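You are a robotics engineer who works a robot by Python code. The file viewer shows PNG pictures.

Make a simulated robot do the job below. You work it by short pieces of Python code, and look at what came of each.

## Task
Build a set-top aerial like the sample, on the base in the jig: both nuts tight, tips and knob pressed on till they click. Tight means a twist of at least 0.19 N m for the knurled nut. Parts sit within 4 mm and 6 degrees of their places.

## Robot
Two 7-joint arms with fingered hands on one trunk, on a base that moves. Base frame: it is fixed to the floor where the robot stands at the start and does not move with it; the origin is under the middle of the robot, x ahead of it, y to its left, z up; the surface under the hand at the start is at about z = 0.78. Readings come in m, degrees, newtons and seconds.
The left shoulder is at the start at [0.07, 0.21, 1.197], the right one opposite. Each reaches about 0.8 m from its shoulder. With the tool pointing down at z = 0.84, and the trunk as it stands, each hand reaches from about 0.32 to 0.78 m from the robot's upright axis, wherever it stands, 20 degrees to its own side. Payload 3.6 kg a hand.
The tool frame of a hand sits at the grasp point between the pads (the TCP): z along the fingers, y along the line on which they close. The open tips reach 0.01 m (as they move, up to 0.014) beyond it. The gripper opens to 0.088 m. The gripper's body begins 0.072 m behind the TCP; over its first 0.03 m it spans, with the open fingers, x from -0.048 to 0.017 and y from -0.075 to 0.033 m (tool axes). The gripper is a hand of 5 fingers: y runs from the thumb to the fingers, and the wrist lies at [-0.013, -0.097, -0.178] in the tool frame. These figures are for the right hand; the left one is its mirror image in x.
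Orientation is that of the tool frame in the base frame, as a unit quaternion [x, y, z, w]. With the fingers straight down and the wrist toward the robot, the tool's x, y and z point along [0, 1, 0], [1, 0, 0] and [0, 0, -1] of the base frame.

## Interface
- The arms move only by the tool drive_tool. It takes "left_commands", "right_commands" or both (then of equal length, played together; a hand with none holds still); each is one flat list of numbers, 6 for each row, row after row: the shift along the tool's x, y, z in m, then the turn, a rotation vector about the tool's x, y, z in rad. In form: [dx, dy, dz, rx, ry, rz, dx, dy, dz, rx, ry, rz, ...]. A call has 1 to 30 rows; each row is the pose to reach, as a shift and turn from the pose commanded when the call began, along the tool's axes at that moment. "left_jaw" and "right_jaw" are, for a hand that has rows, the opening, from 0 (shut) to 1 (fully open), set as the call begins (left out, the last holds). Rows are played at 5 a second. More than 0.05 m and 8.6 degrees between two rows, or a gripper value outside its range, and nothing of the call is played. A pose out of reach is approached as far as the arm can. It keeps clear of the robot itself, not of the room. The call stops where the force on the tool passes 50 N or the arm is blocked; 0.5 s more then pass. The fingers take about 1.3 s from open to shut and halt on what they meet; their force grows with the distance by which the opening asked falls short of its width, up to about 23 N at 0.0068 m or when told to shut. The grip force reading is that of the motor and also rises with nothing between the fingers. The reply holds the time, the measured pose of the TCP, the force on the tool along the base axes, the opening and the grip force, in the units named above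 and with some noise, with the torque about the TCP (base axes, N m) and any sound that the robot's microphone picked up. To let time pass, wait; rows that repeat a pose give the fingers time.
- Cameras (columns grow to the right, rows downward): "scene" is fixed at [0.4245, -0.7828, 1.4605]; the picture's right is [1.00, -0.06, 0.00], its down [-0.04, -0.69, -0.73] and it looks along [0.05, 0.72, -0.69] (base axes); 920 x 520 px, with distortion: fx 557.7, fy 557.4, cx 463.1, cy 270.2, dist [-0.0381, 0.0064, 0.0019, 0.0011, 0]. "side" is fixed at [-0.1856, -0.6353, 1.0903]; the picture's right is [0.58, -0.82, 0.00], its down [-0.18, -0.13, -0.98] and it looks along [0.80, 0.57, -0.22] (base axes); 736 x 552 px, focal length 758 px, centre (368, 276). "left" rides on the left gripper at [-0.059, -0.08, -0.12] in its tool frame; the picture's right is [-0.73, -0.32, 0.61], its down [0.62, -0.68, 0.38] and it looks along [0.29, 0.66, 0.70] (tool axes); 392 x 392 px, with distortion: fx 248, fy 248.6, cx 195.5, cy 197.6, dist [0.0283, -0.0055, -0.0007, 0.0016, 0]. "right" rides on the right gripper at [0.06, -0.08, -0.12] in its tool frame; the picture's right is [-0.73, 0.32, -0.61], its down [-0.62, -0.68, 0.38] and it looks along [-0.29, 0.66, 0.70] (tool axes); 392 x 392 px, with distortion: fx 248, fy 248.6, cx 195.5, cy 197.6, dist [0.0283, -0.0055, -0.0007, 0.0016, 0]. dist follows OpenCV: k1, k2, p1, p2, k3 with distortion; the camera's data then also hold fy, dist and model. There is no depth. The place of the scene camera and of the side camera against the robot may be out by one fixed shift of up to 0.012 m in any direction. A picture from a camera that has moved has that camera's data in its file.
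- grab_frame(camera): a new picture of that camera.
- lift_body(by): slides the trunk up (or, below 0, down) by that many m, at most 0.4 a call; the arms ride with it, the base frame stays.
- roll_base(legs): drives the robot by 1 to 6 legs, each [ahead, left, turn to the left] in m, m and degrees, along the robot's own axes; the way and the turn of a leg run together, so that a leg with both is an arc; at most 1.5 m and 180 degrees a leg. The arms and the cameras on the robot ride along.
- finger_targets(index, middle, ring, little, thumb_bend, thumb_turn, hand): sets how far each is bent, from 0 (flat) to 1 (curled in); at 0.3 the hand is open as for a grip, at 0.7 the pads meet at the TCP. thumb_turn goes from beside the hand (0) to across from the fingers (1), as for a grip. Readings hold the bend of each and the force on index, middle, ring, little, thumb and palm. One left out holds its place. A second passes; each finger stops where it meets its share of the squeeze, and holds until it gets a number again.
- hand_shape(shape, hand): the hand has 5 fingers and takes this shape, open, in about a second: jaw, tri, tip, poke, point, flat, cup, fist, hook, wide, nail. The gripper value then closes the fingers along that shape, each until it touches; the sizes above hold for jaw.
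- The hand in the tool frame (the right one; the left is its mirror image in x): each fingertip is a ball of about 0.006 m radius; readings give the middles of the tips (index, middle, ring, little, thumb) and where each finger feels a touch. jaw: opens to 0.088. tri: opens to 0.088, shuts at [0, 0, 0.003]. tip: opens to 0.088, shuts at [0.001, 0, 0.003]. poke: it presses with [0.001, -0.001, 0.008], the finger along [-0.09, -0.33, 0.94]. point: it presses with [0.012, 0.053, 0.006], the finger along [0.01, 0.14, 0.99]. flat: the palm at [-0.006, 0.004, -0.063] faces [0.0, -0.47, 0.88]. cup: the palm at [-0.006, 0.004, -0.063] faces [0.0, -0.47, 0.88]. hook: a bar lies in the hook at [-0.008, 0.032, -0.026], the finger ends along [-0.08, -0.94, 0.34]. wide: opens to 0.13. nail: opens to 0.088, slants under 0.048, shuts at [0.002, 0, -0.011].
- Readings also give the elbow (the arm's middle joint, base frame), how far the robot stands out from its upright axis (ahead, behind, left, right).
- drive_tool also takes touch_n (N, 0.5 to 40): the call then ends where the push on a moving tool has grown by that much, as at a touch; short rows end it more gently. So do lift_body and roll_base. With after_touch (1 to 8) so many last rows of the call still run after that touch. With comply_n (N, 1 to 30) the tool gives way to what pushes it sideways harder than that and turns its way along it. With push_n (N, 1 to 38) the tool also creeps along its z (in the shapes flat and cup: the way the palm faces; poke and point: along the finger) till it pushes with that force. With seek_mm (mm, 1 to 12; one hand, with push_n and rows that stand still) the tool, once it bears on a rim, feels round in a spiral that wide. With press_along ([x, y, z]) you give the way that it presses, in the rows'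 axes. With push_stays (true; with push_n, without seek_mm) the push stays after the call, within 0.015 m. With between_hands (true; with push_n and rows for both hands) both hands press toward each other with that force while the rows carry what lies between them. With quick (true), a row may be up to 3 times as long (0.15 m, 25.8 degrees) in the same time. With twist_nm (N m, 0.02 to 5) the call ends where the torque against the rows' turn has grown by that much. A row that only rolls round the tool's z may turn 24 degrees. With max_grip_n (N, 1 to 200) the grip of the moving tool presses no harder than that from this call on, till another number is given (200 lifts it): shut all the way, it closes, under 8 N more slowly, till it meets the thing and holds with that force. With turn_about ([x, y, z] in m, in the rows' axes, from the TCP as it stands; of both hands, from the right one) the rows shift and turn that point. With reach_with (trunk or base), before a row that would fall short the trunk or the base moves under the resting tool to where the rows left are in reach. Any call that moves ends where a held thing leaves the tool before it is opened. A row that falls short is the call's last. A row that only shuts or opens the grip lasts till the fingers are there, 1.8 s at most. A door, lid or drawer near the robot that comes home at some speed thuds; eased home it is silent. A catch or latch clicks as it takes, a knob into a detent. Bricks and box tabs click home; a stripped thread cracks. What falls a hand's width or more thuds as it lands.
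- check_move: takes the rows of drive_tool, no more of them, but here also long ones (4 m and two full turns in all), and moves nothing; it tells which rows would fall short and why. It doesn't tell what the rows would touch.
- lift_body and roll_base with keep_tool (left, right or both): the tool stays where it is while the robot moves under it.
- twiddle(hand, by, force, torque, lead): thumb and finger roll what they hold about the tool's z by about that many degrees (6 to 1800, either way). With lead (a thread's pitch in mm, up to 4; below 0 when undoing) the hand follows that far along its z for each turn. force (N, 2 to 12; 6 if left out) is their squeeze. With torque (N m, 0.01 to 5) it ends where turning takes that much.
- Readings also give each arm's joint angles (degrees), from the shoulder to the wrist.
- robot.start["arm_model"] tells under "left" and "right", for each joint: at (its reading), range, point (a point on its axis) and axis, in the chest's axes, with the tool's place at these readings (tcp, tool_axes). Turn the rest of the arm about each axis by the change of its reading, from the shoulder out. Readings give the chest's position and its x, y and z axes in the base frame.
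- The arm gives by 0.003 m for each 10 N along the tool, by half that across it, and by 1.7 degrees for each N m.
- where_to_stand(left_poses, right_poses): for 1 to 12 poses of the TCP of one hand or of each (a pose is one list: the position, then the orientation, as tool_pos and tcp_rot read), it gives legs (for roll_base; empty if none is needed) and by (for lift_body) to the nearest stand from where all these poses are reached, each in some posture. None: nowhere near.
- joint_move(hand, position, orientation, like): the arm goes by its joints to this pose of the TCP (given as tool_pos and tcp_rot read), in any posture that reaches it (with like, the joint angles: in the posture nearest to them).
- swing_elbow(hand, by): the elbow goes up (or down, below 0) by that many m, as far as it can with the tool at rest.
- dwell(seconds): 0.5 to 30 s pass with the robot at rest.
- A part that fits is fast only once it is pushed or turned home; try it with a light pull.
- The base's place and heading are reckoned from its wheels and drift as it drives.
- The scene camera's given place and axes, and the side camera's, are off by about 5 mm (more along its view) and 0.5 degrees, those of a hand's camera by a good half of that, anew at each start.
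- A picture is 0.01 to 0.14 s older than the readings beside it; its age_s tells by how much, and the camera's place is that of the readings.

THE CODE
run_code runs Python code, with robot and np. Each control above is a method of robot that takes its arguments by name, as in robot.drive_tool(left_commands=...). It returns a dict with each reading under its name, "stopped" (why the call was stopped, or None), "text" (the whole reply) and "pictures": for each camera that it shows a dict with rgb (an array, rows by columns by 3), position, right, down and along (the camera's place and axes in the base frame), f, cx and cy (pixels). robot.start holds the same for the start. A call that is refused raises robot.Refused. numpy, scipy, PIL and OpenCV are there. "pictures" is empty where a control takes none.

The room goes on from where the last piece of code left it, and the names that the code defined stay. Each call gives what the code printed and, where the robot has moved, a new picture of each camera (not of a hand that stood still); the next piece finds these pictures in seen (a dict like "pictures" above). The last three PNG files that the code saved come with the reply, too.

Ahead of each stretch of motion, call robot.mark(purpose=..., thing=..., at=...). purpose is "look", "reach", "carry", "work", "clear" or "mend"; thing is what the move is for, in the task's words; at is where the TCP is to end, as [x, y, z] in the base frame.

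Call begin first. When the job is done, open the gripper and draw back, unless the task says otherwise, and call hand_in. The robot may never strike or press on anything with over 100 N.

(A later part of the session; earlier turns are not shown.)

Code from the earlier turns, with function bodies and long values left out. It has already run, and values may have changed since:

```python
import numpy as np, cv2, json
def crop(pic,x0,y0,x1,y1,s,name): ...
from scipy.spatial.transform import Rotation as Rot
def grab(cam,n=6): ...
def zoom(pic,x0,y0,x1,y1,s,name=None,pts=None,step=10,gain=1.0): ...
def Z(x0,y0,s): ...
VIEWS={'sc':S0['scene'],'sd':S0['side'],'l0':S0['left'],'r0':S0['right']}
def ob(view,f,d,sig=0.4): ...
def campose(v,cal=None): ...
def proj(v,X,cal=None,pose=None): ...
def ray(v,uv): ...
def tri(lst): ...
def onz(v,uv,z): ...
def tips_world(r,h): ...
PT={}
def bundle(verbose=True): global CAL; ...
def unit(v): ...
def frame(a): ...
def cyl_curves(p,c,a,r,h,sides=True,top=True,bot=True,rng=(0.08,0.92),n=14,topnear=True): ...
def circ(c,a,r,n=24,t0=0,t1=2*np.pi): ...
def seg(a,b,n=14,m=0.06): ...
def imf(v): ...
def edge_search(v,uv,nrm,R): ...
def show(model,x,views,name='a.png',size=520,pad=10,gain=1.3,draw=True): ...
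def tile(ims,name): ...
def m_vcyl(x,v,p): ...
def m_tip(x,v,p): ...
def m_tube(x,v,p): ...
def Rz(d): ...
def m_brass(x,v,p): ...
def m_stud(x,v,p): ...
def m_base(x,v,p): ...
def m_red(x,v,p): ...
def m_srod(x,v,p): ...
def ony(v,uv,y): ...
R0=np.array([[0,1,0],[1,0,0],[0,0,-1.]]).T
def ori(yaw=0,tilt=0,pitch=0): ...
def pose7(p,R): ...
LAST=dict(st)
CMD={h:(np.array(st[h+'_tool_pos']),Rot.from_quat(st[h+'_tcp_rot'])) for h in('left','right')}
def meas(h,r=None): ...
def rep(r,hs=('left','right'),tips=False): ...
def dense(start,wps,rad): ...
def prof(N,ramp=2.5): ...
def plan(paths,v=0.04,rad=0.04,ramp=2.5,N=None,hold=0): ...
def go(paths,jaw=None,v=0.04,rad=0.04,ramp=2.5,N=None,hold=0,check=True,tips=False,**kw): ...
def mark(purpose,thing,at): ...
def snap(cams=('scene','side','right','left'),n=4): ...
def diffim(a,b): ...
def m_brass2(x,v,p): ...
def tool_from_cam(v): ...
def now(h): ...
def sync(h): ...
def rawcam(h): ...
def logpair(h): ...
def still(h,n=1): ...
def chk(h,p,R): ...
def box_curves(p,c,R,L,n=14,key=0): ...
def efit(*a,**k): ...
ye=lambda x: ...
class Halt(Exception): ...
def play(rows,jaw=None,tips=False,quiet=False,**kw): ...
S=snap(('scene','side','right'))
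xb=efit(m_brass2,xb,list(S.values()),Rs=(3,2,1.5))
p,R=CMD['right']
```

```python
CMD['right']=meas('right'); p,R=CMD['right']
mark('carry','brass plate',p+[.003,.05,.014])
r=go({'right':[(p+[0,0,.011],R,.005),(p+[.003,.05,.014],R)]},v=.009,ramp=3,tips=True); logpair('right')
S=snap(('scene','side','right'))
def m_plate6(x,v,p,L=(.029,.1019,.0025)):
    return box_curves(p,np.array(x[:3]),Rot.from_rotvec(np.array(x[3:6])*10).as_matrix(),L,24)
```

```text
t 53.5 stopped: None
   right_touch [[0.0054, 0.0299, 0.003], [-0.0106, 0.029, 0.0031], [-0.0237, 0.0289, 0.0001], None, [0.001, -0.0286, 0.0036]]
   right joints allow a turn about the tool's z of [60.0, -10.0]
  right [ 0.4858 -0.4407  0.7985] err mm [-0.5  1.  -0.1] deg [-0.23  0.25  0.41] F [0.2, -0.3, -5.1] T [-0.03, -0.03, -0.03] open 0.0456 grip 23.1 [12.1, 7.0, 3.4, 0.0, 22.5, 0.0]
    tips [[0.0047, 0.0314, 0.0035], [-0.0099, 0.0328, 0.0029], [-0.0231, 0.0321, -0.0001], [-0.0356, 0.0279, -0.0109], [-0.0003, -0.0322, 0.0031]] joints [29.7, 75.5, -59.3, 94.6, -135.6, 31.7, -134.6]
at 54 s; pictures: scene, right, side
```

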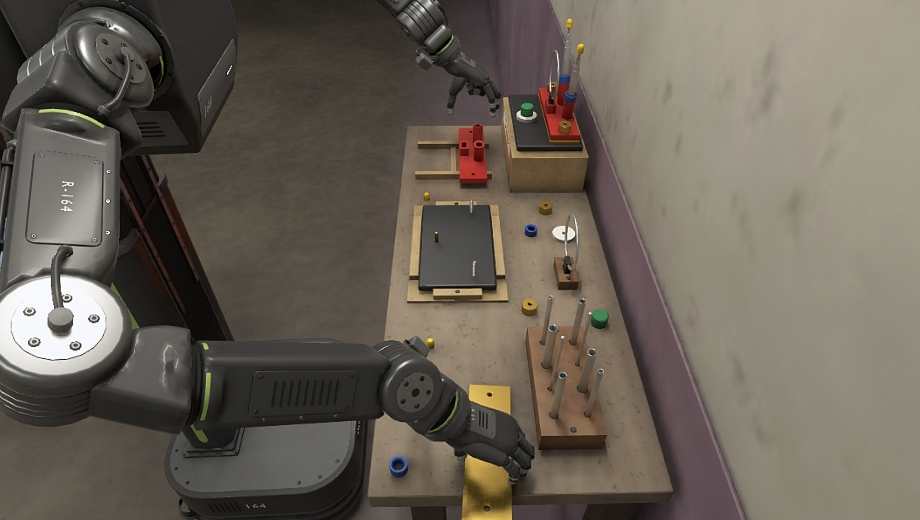

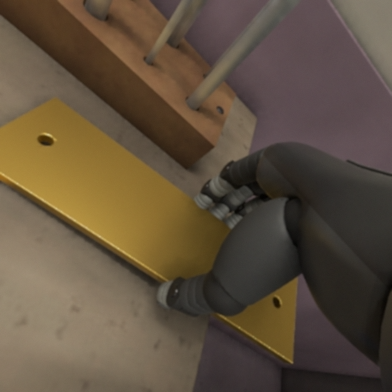

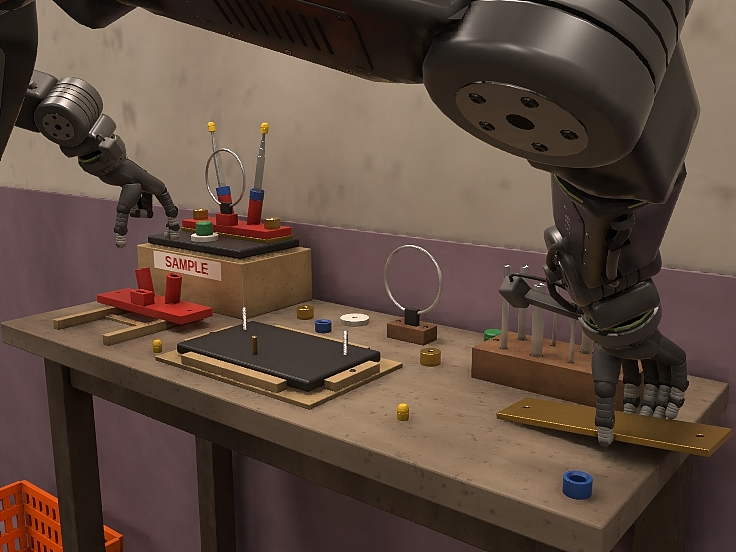

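```python
x0=[.4875,-.425,.7935,-.008,0,-.011]
x6=efit(m_plate6,x0,list(S.values()),Rs=(7,5,3,2,1.5)); print(x6[:3],np.degrees(x6[3:]*10))
show(m_plate6,x6,list(S.values()),'a.png',size=620)
def in_hand(h,c,Rc):
    p,R=now(h); return R.inv().apply(c-p),R.inv()*Rc
GR=in_hand('right',x6[:3],Rot.from_rotvec(x6[3:]*10)); print(GR[0],(Rot.from_matrix(R0)*GR[1]).as_rotvec(degrees=True))
```

```text
[ 0.4869 -0.4272  0.7959] [-6.9192  0.4795 -6.8396]
[0.0135 0.0001 0.0023] [-6.81    0.3704 -1.205 ]
at 54 s; pictures: a.png
```

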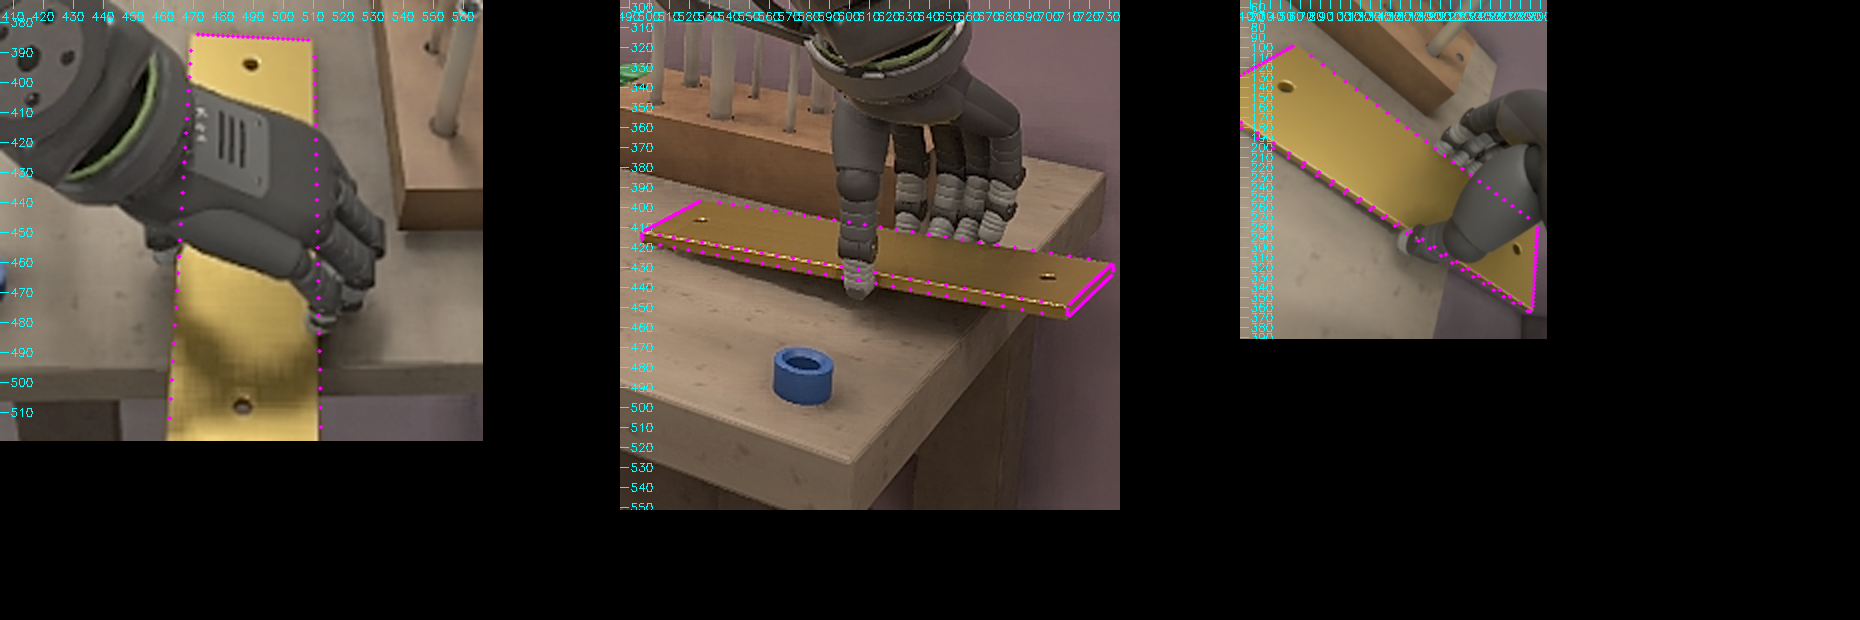

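```python
p,R=CMD['right']
mark('carry','brass plate',p+[.002,.05,.02])
R2=Rot.from_euler('z',1.5,degrees=True)*Rot.from_rotvec(Rz(-6.8)@[np.radians(5),0,0])*R
r=go({'right':[(p+[.002,.05,.02],R2)]},v=.011,ramp=3,tips=True); logpair('right')
S=snap(('scene','side','right'))
def pred(h,G):
    p,R=now(h); return np.concatenate([p+R.apply(G[0]),(R*G[1]).as_rotvec()/10])
x6=efit(m_plate6,pred('right',GR),list(S.values()),Rs=(7,5,3,2,1.5)); print(x6[:3],np.degrees(x6[3:]*10))
show(m_plate6,x6,list(S.values()),'a.png',size=620)
GR=in_hand('right',x6[:3],Rot.from_rotvec(x6[3:]*10)); print(GR[0],(Rot.from_matrix(R0)*GR[1]).as_rotvec(degrees=True))
```

```text
t 55.5 stopped: None
   right_touch [[0.0051, 0.0283, 0.0033], [-0.0085, 0.0293, 0.0034], [-0.0233, 0.0289, 0.001], [-0.0365, 0.0281, -0.0066], [-0.0009, -0.029, 0.0031]]
   right joints allow a turn about the tool's z of [60.0, -10.0]
  right [ 0.4877 -0.391   0.8186] err mm [-0.6  0.7  0. ] deg [-0.2   0.34  0.15] F [0.6, -0.4, -5.4] T [-0.08, -0.01, 0.01] open 0.0457 grip 22.8 [11.2, 6.6, 3.7, 0.8, 21.4, 0.0]
    tips [[0.0058, 0.032, 0.0043], [-0.0085, 0.0316, 0.0035], [-0.0238, 0.0313, 0.0001], [-0.0361, 0.0279, -0.0106], [-0.0012, -0.0333, 0.0028]] joints [30.5, 75.1, -58.0, 101.1, -134.3, 34.7, -131.5]
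[ 0.4876 -0.3772  0.8145] [-5.7147  0.7438 -4.6615]
[0.0117 0.0002 0.0047] [-10.8031   0.5861  -0.2414]
at 56 s; pictures: scene, right, side, a.png
```

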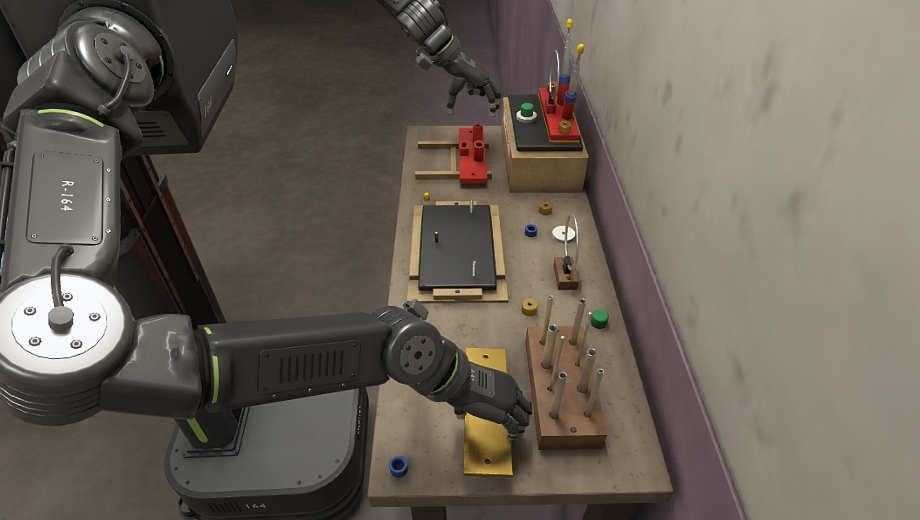

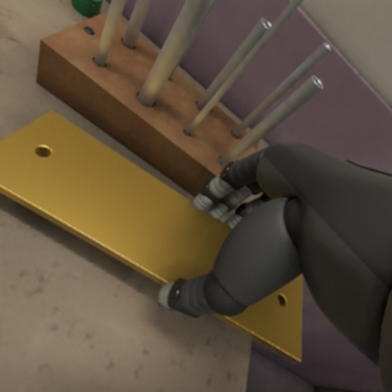

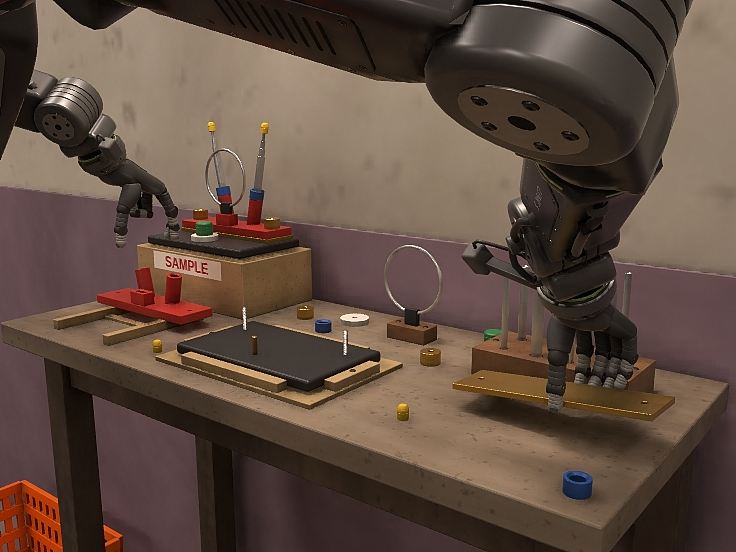

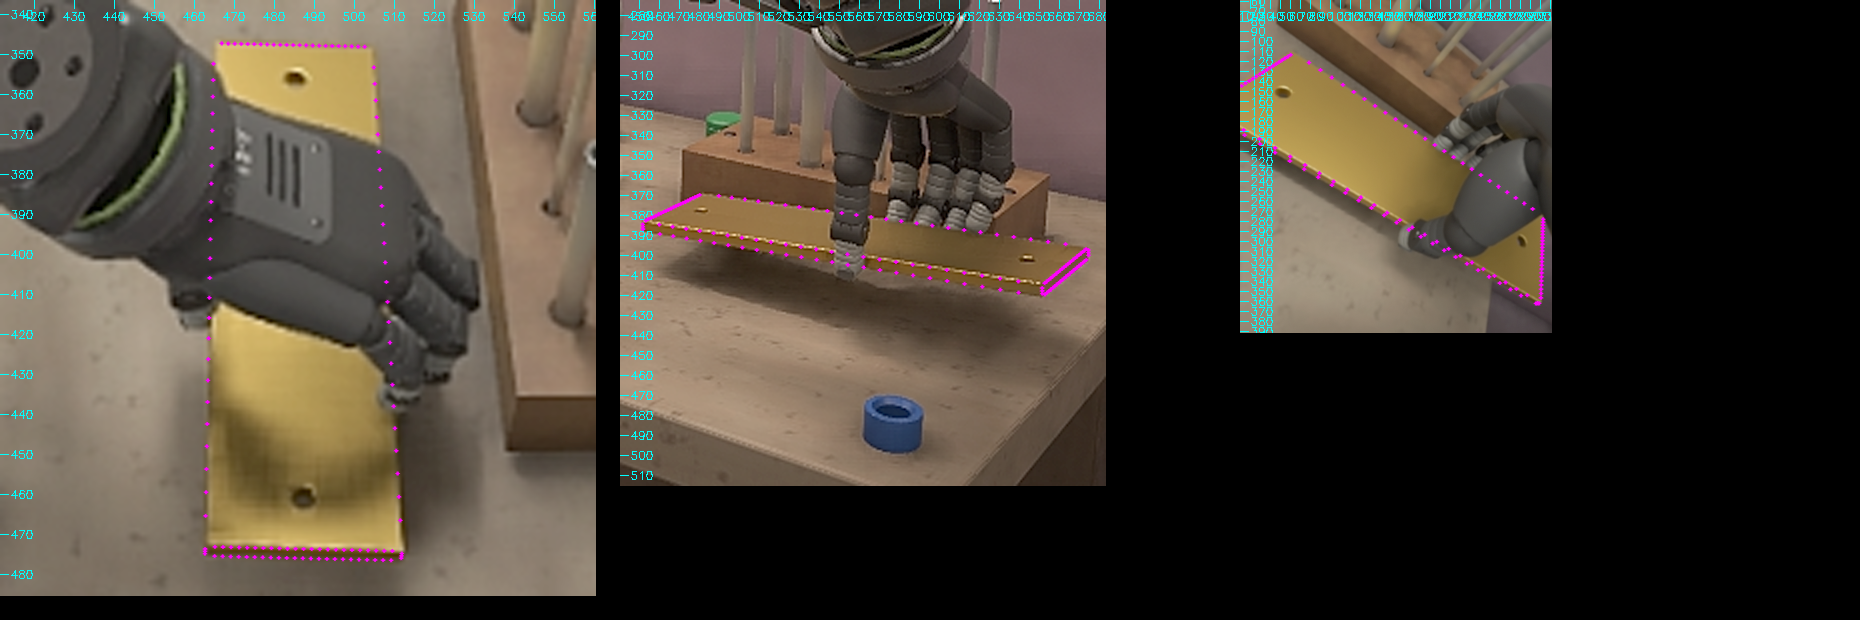

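```python
x6=efit(m_plate6,x6,[S['scene'],S['side']],Rs=(3,2,1.5)); print(x6[:3],np.degrees(x6[3:]*10))
def for_obj(h,c,Rc,c2,Rc2):
    """commanded hand pose that takes a held thing from (c,Rc) to (c2,Rc2)"""
    p,R=CMD[h]; dR=Rc2*Rc.inv(); return np.array(c2)+dR.apply(p-np.array(c)),dR*R
sR=(PT['studR_top']+PT['studR_bot'])/2; sL=(PT['studL_top']+PT['studL_bot'])/2
JC=(sR+sL)/2; JY=-np.degrees(np.arctan2(sL[0]-sR[0],sL[1]-sR[1])); print(JC,JY,np.linalg.norm(sL-sR))
RJ=Rot.from_euler('z',JY,degrees=True)
c,Rc=x6[:3],Rot.from_rotvec(x6[3:]*10)
w1=for_obj('right',c,Rc,[.489,-.30,.856],RJ); w2=for_obj('right',c,Rc,[JC[0],JC[1],.856],RJ); w3=for_obj('right',c,Rc,[JC[0],JC[1],.844],RJ)
mark('carry','brass plate',w3[0])
r=go({'right':[w1,w2+(.02,),w3]},v=.028,ramp=3.5,tips=True); logpair('right')
S=snap(('scene','side','right'))
x6=efit(m_plate6,np.concatenate([[JC[0],JC[1],.844],RJ.as_rotvec()/10]),[S['scene'],S['side']],Rs=(5,3,2,1.5)); print(x6[:3],np.degrees(x6[3:]*10))
show(m_plate6,x6,list(S.values()),'a.png',size=620)
```

```text
[ 0.488  -0.3769  0.8141] [-5.6545  0.8329 -4.774 ]
[ 0.4958 -0.033   0.8166] -2.7063255012539464 0.1695973229973913
t 60.2 stopped: None
   right_touch [[0.0054, 0.0287, 0.0032], [-0.0093, 0.0286, 0.0024], [-0.0229, 0.0276, -0.0003], [-0.0362, 0.0284, -0.0063], [0.0009, -0.0284, 0.003]]
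   right joints allow a turn about the tool's z of [10.0, -60.0]
  right [ 0.4935 -0.0466  0.8472] err mm [-3.   1.5  0.2] deg [-0.13  0.2   0.49] F [-0.6, -0.7, -5.1] T [-0.09, -0.03, 0.03] open 0.0455 grip 22.8 [12.0, 6.2, 3.5, 1.0, 21.9, 0.0]
    tips [[0.0058, 0.032, 0.0043], [-0.0085, 0.0316, 0.0035], [-0.023, 0.0317, 0.0001], [-0.0339, 0.0283, -0.0106], [0.0004, -0.0328, 0.0026]] joints [51.1, 34.8, -78.5, 111.3, -159.1, 72.7, -95.6]
[ 0.4941 -0.0323  0.843 ] [-1.1354  0.3577 -3.503 ]
at 60 s; pictures: scene, right, side, a.png
```

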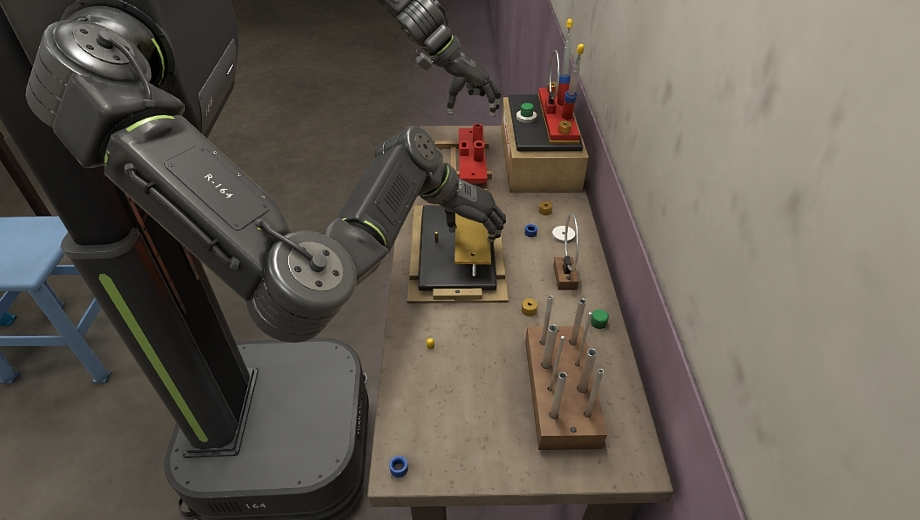

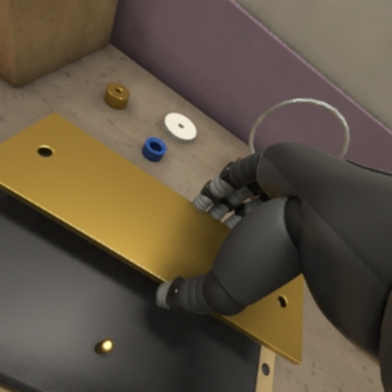

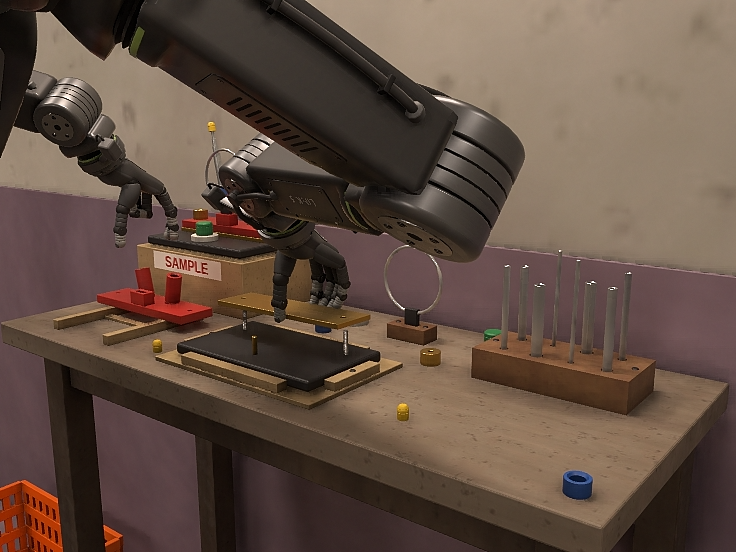

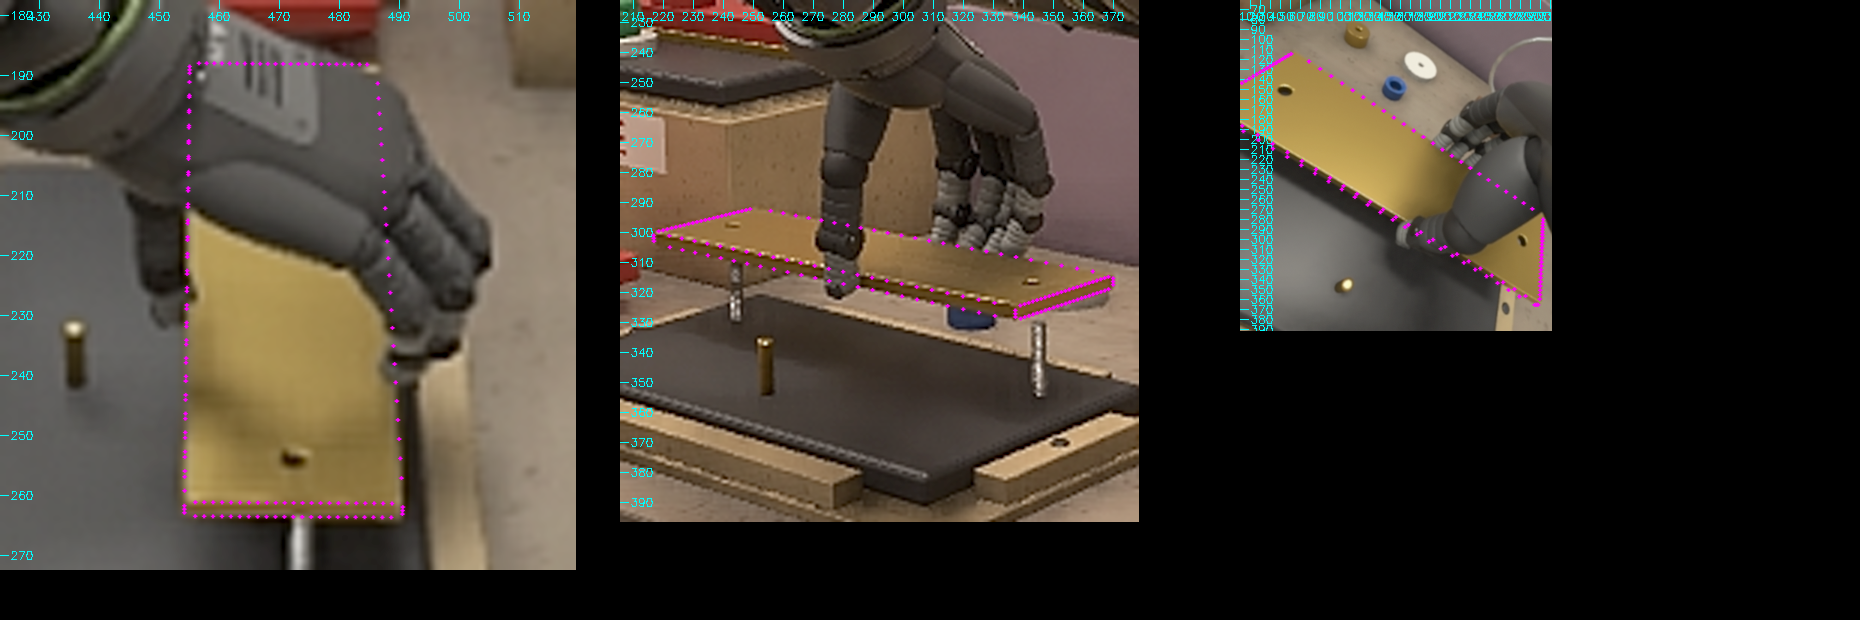

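```python
VIEWS['r2']=S['right']
names=['nutL','blueL','dial','spin_top','spin_bot','jscrR','box_nf0','studL_top','studR_top']
zoom(S['right'],0,50,330,392,3,'a.png',pts=proj(S['right'],np.array([PT[k] for k in names])),step=20,gain=1.3)
for vs in ([S['scene'],S['side']],[S['right']],list(S.values())):
    x=efit(m_plate6,x6,vs,Rs=(3,2,1.5,1.2)); R_=Rot.from_rotvec(x[3:]*10)
    print(x[:3],np.degrees(x[3:]*10),'holes-studs',((x[:3]+R_.apply([0,-.0848,-.0025])-PT['studR_top'])*1000).round(1),((x[:3]+R_.apply([0,.0848,-.0025])-PT['studL_top'])*1000).round(1))
print(LAST['chest position'],LAST['trunk travel left (down, up)'])
zoom(S['side'],210,280,380,365,7,'b.png',gain=1.4)
```

```text
[ 0.4941 -0.0324  0.843 ] [-1.1136  0.4405 -3.4875] holes-studs [-2.9  0.6 10.6] [-0.6  0.5  7.4]
[ 0.4944 -0.0322  0.8439] [-1.2056  0.9638 -3.4579] holes-studs [-2.6  0.8 11.7] [-0.4  0.6  8.1]
[ 0.4948 -0.0323  0.843 ] [-1.1472  0.3178 -3.5243] holes-studs [-2.3  0.7 10.7] [0.1 0.5 7.3]
[0.0033, 0.001, 1.1984] [-0.734, 0.206]
at 60 s; pictures: a.png, b.png
```

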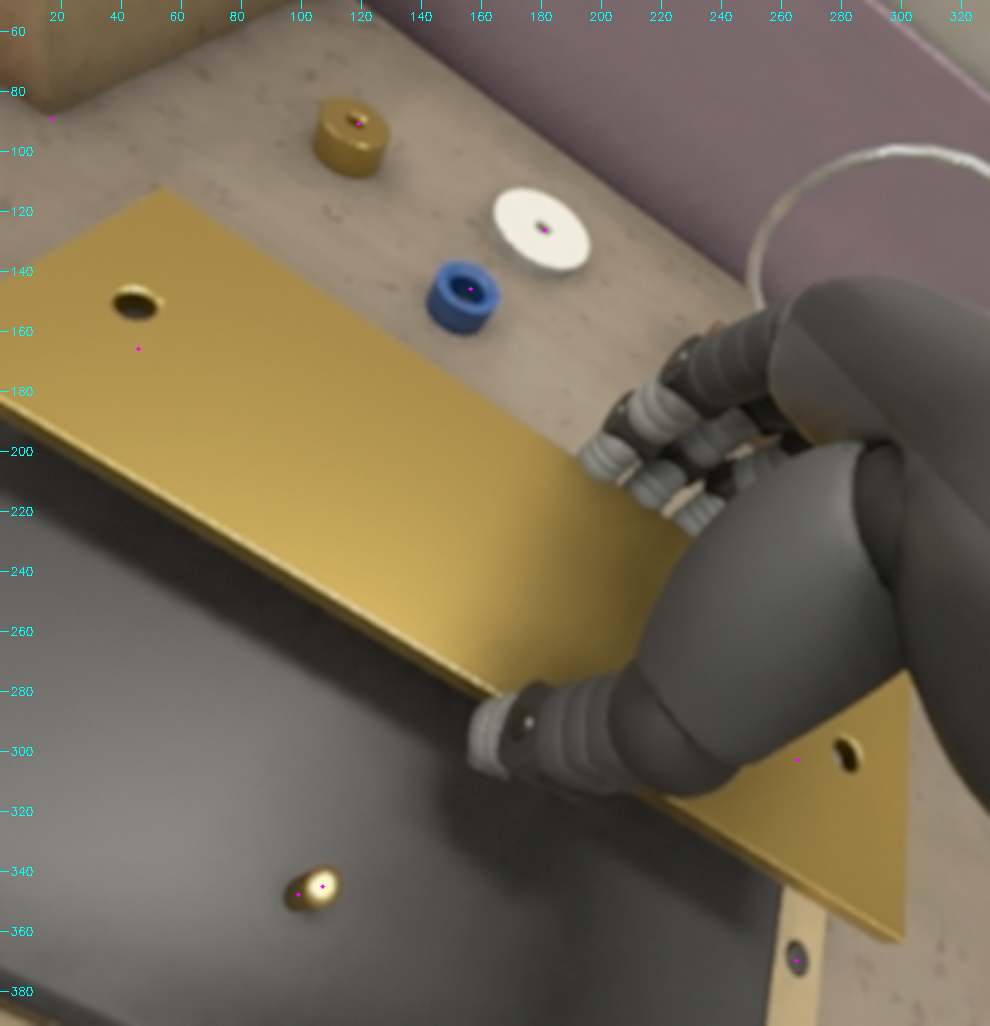

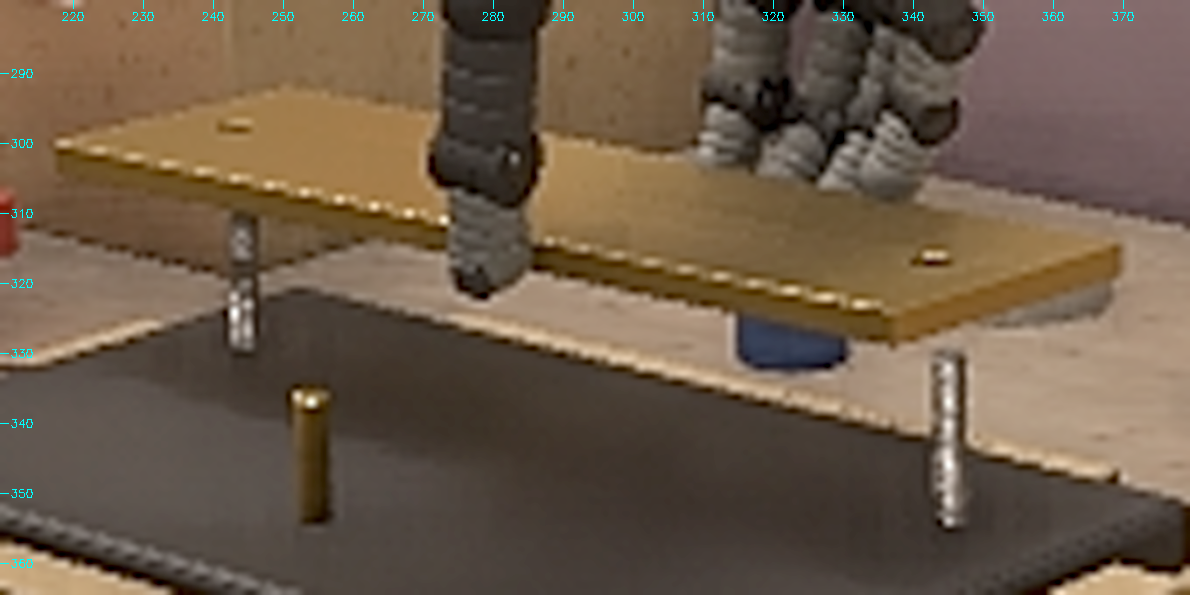

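```python
c=np.array([.4943,-.0324,.843]); Rc=Rot.from_rotvec(np.radians([-1.13,.42,-3.49]))
Rt=RJ*Rot.from_euler('x',-.4,degrees=True)
w=for_obj('right',c,Rc,[JC[0],JC[1],.8372],Rt)
r=go({'right':[w]},N=3,ramp=.5); logpair('right')
S=snap(('scene','side','right'))
x6=np.concatenate([[JC[0],JC[1],.8372],Rt.as_rotvec()/10])
for vs in ([S['right']],list(S.values()),[S['scene'],S['side']]):
    x=efit(m_plate6,x6,vs,Rs=(3,2,1.5,1.2)); R_=Rot.from_rotvec(x[3:]*10)
    print(x[:3],np.degrees(x[3:]*10),'holes-studs',((x[:3]+R_.apply([0,-.0848,-.0025])-PT['studR_top'])*1000).round(1),((x[:3]+R_.apply([0,.0848,-.0025])-PT['studL_top'])*1000).round(1))
```

```text
t 61.4 stopped: None
   right_touch [[0.0043, 0.0289, 0.0024], [-0.0085, 0.0285, 0.0033], [-0.023, 0.0291, -0.0003], [-0.0359, 0.0273, -0.0065], [-0.0009, -0.0286, 0.003]]
   right joints allow a turn about the tool's z of [360.0, -60.0]
  right [ 0.4954 -0.0486  0.841 ] err mm [-2.8  0.1 -0. ] deg [-0.29  0.3   0.42] F [0.6, -0.6, -5.9] T [-0.1, -0.01, 0.02] open 0.0455 grip 23.1 [11.9, 7.1, 4.1, 1.0, 23.3, 0.0]
[ 0.4972 -0.0512  0.8325] [ 6.8725 -2.1088  0.6753] holes-studs [  6.6 -17.4 -11.6] [ -3.8 -18.5   8.8]
[ 0.4955 -0.0338  0.8367] [-0.6161 -0.0591 -2.3024] holes-studs [ 0.3 -0.9  3.6] [-0.9 -0.9  1.9]
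[ 0.4952 -0.0341  0.8369] [-0.6375 -0.1763 -1.9953] holes-studs [ 0.4 -1.2  3.8] [-1.7 -1.1  2. ]
at 61 s; pictures: scene, right, side
```

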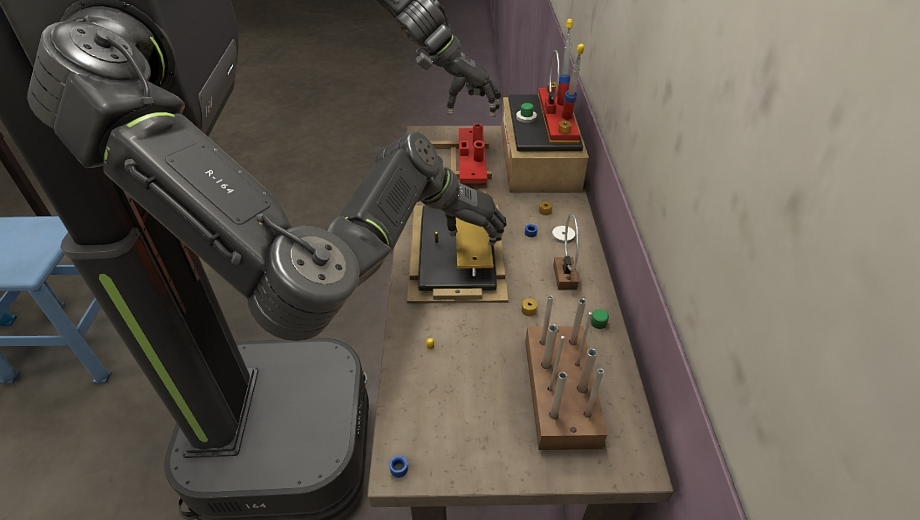

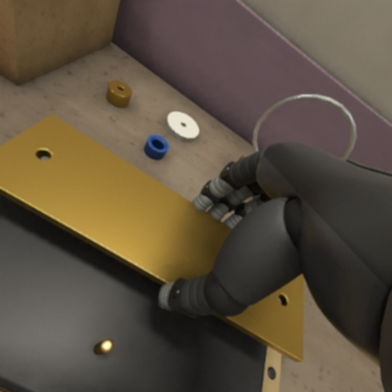

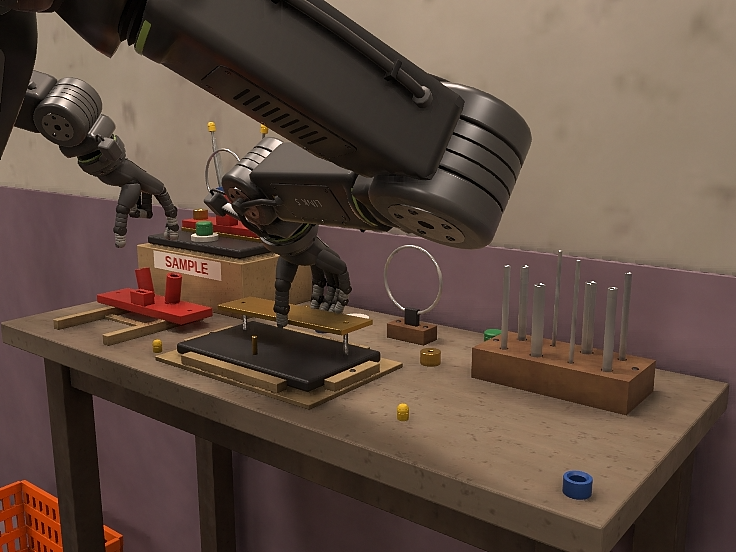

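```python
c=np.array([.4953,-.0340,.8368]); Rc=Rot.from_rotvec(np.radians([-.62,-.1,-2.15]))
w1=for_obj('right',c,Rc,[JC[0],JC[1],.8362],Rt); w2=for_obj('right',c,Rc,[JC[0],JC[1],.826],Rt)
rows=plan({'right':[w1]},N=1,hold=1)['right']; rows2=plan({'right':[w1,w2]},N=5,ramp=.5,rad=1e-4)['right'][1:]
r=play({'right':np.vstack([rows,rows2])},touch_n=3); logpair('right')
S=snap(('scene','side','right'))
zoom(S['side'],210,280,380,365,7,'b.png',gain=1.4)
```

```text
t 63.1 stopped: None
   right_touch [[0.0047, 0.0288, 0.0029], [-0.009, 0.0291, 0.0031], [-0.0227, 0.0282, 0.0007], [-0.0361, 0.0283, -0.0073], [-0.001, -0.029, 0.0034]]
   right joints allow a turn about the tool's z of [360.0, -60.0]
  right [ 0.4968 -0.0466  0.8291] err mm [-1.8  1.1 -1.1] deg [-0.17  0.25  0.41] F [0.9, -2.7, -4.1] T [-0.11, -0.01, -0.01] open 0.0457 grip 23.1 [11.9, 6.5, 3.5, 1.7, 21.9, 0.0]
at 63 s; pictures: scene, right, side, b.png
```

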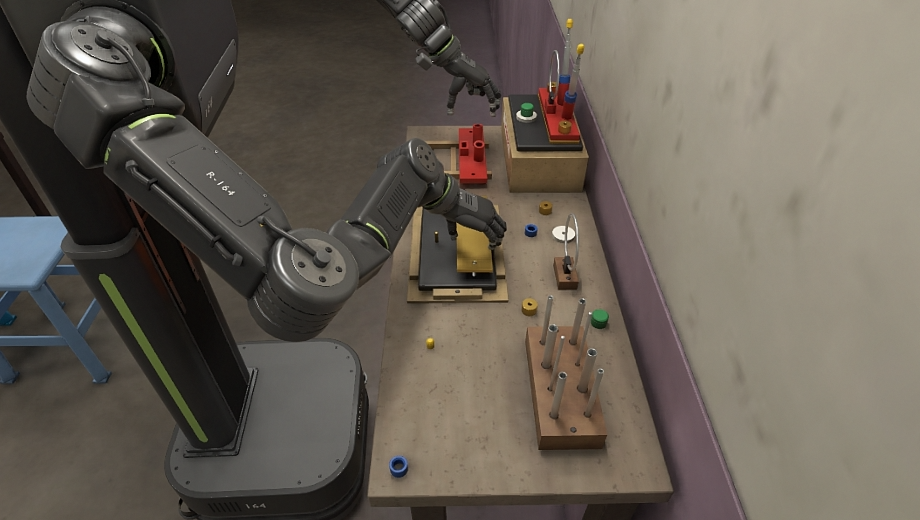

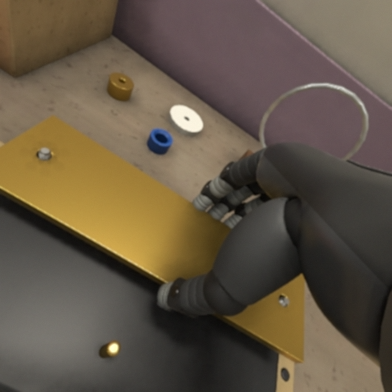

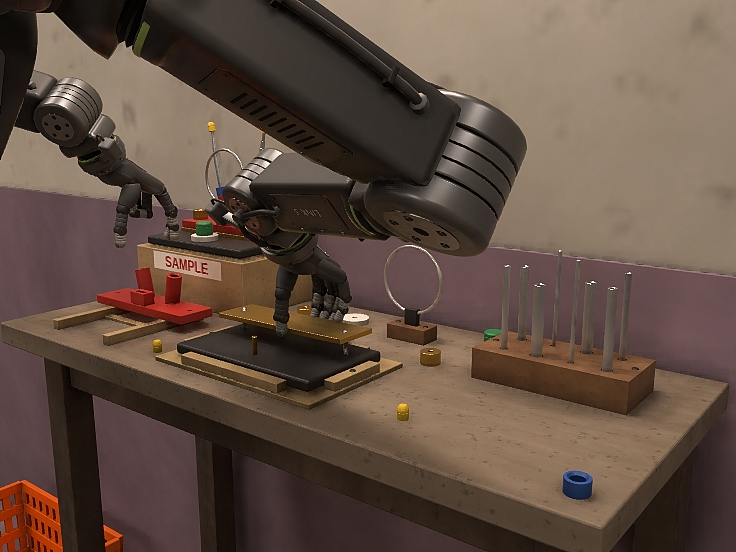

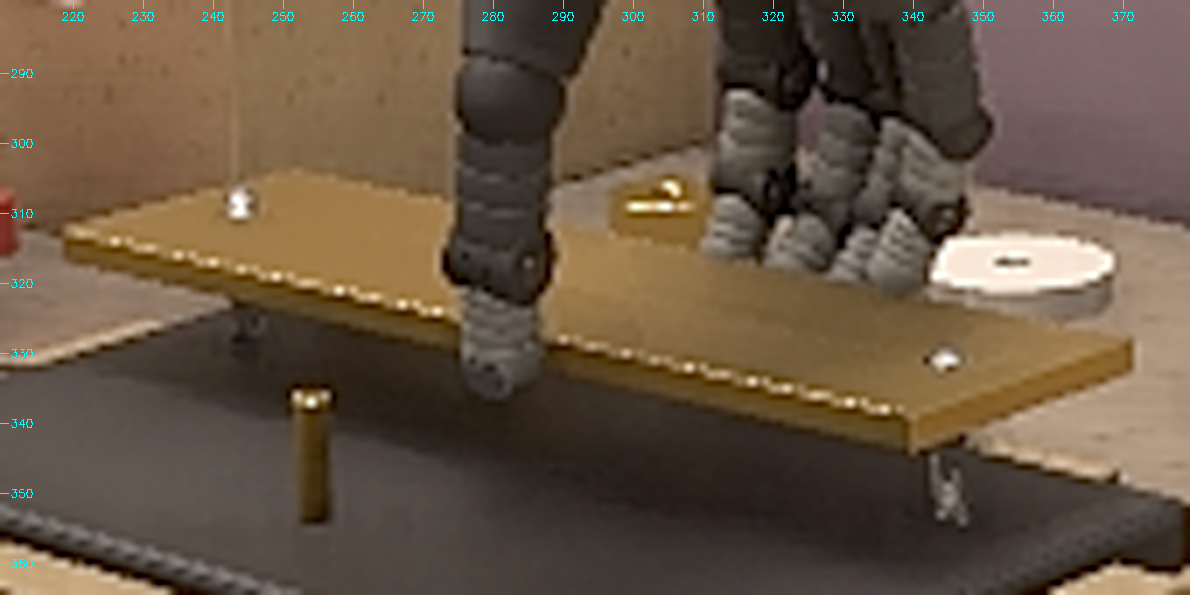

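```python
p,R=CMD['right']
mark('carry','brass plate',p+[0,-.0005,-.018])
r=go({'right':[(p+[0,-.0006,-.003],R),(p+[0,-.0006,-.0205],R)]},N=6,ramp=.5,touch_n=6,tips=True); logpair('right')
S=snap(('scene','side','right'))
x=efit(m_plate6,np.concatenate([[JC[0],JC[1],.808],RJ.as_rotvec()/10]),[S['scene'],S['side']],Rs=(3,2,1.5,1.2)); print(x[:3],np.degrees(x[3:]*10))
```

```text
t 65.1 stopped: stopped in row 6 (right hand): the force on the tool changed by as much as was asked; the commanded pose now lies on the row's line, as far along as the tool got
   right_touch [[0.0049, 0.029, 0.0034], [-0.0101, 0.0296, 0.005], [-0.0227, 0.0274, -0.0001], [-0.0358, 0.0278, -0.0074], [-0.0007, -0.0291, 0.0027]]
   right joints allow a turn about the tool's z of [360.0, -60.0]
   stopped in row 6 (right hand) the force on the tool changed by as much as was asked; the commanded pose now lies on the row's line, as far along as the tool got
  right [ 0.4967 -0.0483  0.8134] err mm [-1.9 -0.   3.7] deg [-0.34  0.09  0.39] F [0.3, 0.8, -3.5] T [-0.09, -0.07, 0.04] open 0.0458 grip 22.9 [12.4, 8.7, 3.5, 1.5, 21.8, 0.0]
    tips [[0.0048, 0.0327, 0.0031], [-0.0085, 0.0316, 0.0035], [-0.023, 0.0317, 0.0001], [-0.0339, 0.0283, -0.0106], [0.0002, -0.0332, 0.0026]] joints [51.3, 34.7, -83.8, 107.0, -162.3, 66.3, -91.6]
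[ 0.4967 -0.033   0.8091] [-0.9262 -0.0325 -2.9568]
at 65 s; pictures: scene, right, side
```

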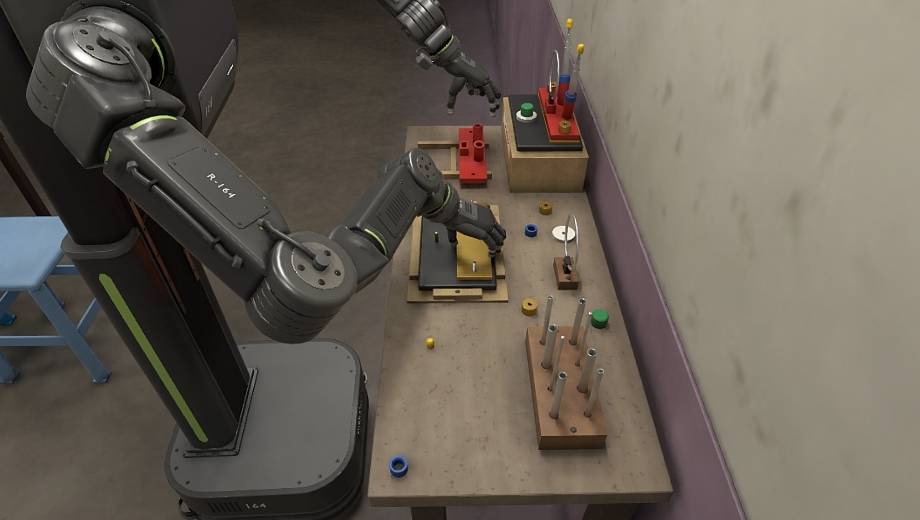

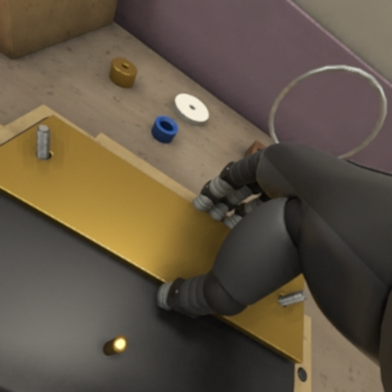

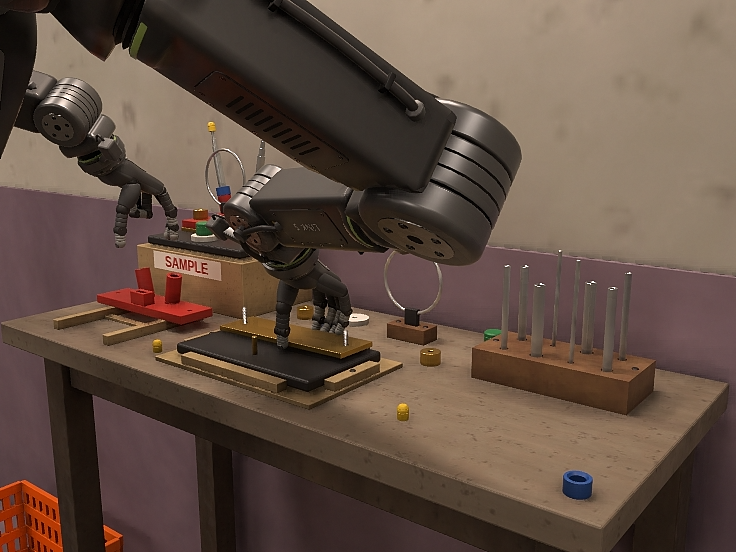

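```python
p,R=CMD['right']
mark('clear','brass plate',[.49,-.29,.86])
r=play({'right':np.array([[0,0,-.0005,0,0,0]]*2)},jaw={'right':.068}); 
p,R=CMD['right']
r=go({'right':[(p+[0,-.004,.055],R,.03),([.49,-.22,.875],ori(-2)),([.49,-.29,.86],ori(0))]},v=.04,tips=True); logpair('right')
S=snap(('scene','side','left'))
x=efit(m_plate6,np.concatenate([[JC[0],JC[1],.8042],RJ.as_rotvec()/10]),[S['scene'],S['side']],Rs=(3,2,1.5,1.2)); print(x[:3],np.degrees(x[3:]*10))
# red block model in its own frame: origin = middle of the top face
RB=dict(hw=.028,hl=.100,th=.010,sx=.013,sy=.030,sl=.0425,sr=.0105,tilt=12.,bx=-.016,bw=.009,bl=.016,bh=.0175)
def red_curves(p,c,R,B,socks=True):
    o=box_curves(p,c+R@[0,0,-B['th']/2],R,[B['hw'],B['hl'],B['th']/2],24)
    if socks:
        for s in(1,-1):
            a=R@[0,s*np.sin(np.radians(B['tilt'])),np.cos(np.radians(B['tilt']))]; b=c+R@[B['sx'],s*B['sy'],0]
            o+=cyl_curves(p,b,a,B['sr'],B['sl'],bot=False,n=8,rng=(.2,.92),topnear=False)
        o+=box_curves(p,c+R@[B['bx'],0,B['bh']/2],R,[B['bw'],B['bl'],B['bh']/2],16,key=1)
    return o
keys=['hw','hl','th','sx','sy','sl','sr','bx','bw','bl','bh']
def m_redfull(x,v,p):
    B=dict(RB); B.update(zip(keys,x[4:])); return red_curves(p,np.array(x[:3]),Rz(x[3]*1000),B)
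V=[S['scene'],S['side'],S['left']]
xr=efit(m_redfull,[.5163,.2556,.8061,-.0026]+[RB[k] for k in keys],V,Rs=(2.5,2,1.5,1.2)); print(xr[:4],dict(zip(keys,xr[4:].round(4))))
show(m_redfull,xr,V,'a.png',size=620)
```

```text
t 67.6 stopped: None
   right_touch [None, None, None, None, [-0.0056, -0.0451, 0.0087]]
   right joints allow a turn about the tool's z of [360.0, -60.0]
  right [ 0.4951 -0.047   0.8122] err mm [-1.6  1.4 -1.7] deg [ 0.24  0.25 -0.05] F [-0.4, 0.2, 0.2] T [0.01, 0.02, -0.01] open 0.0689 grip 0.1 [0.1, 0.0, 0.0, 0.0, 0.7, 0.1]
t 70.6 stopped: None
   right joints allow a turn about the tool's z of [30.0, -30.0]
  right [ 0.4882 -0.2912  0.8603] err mm [-1.8 -1.2  0.3] deg [ 0.08  0.08 -0.16] F [-0.4, -0.8, -0.5] T [0.0, -0.01, -0.01] open 0.0685 grip 0.1 [0.1, 0.0, 0.0, 0.1, 0.0, 0.0]
    tips [[0.0049, 0.0395, 0.0035], [-0.0092, 0.0404, 0.0025], [-0.023, 0.0406, 0.0001], [-0.0354, 0.0393, -0.0118], [0.0002, -0.0402, 0.0034]] joints [56.6, 70.0, -81.9, 115.6, -145.0, 52.7, -115.9]
[ 0.4954 -0.0329  0.8051] [ 0.0322 -0.6463 -3.0549]
[ 0.5167  0.2567  0.8056 -0.0027] {'hw': np.float64(0.028), 'hl': np.float64(0.1002), 'th': np.float64(0.0116), 'sx': np.float64(0.0134), 'sy': np.float64(0.0295), 'sl': np.float64(0.0423), 'sr': np.float64(0.0107), 'bx': np.float64(-0.0171), 'bw': np.float64(0.0087), 'bl': np.float64(0.0159), 'bh': np.float64(0.0173)}
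at 71 s; pictures: scene, right, side, a.png
```

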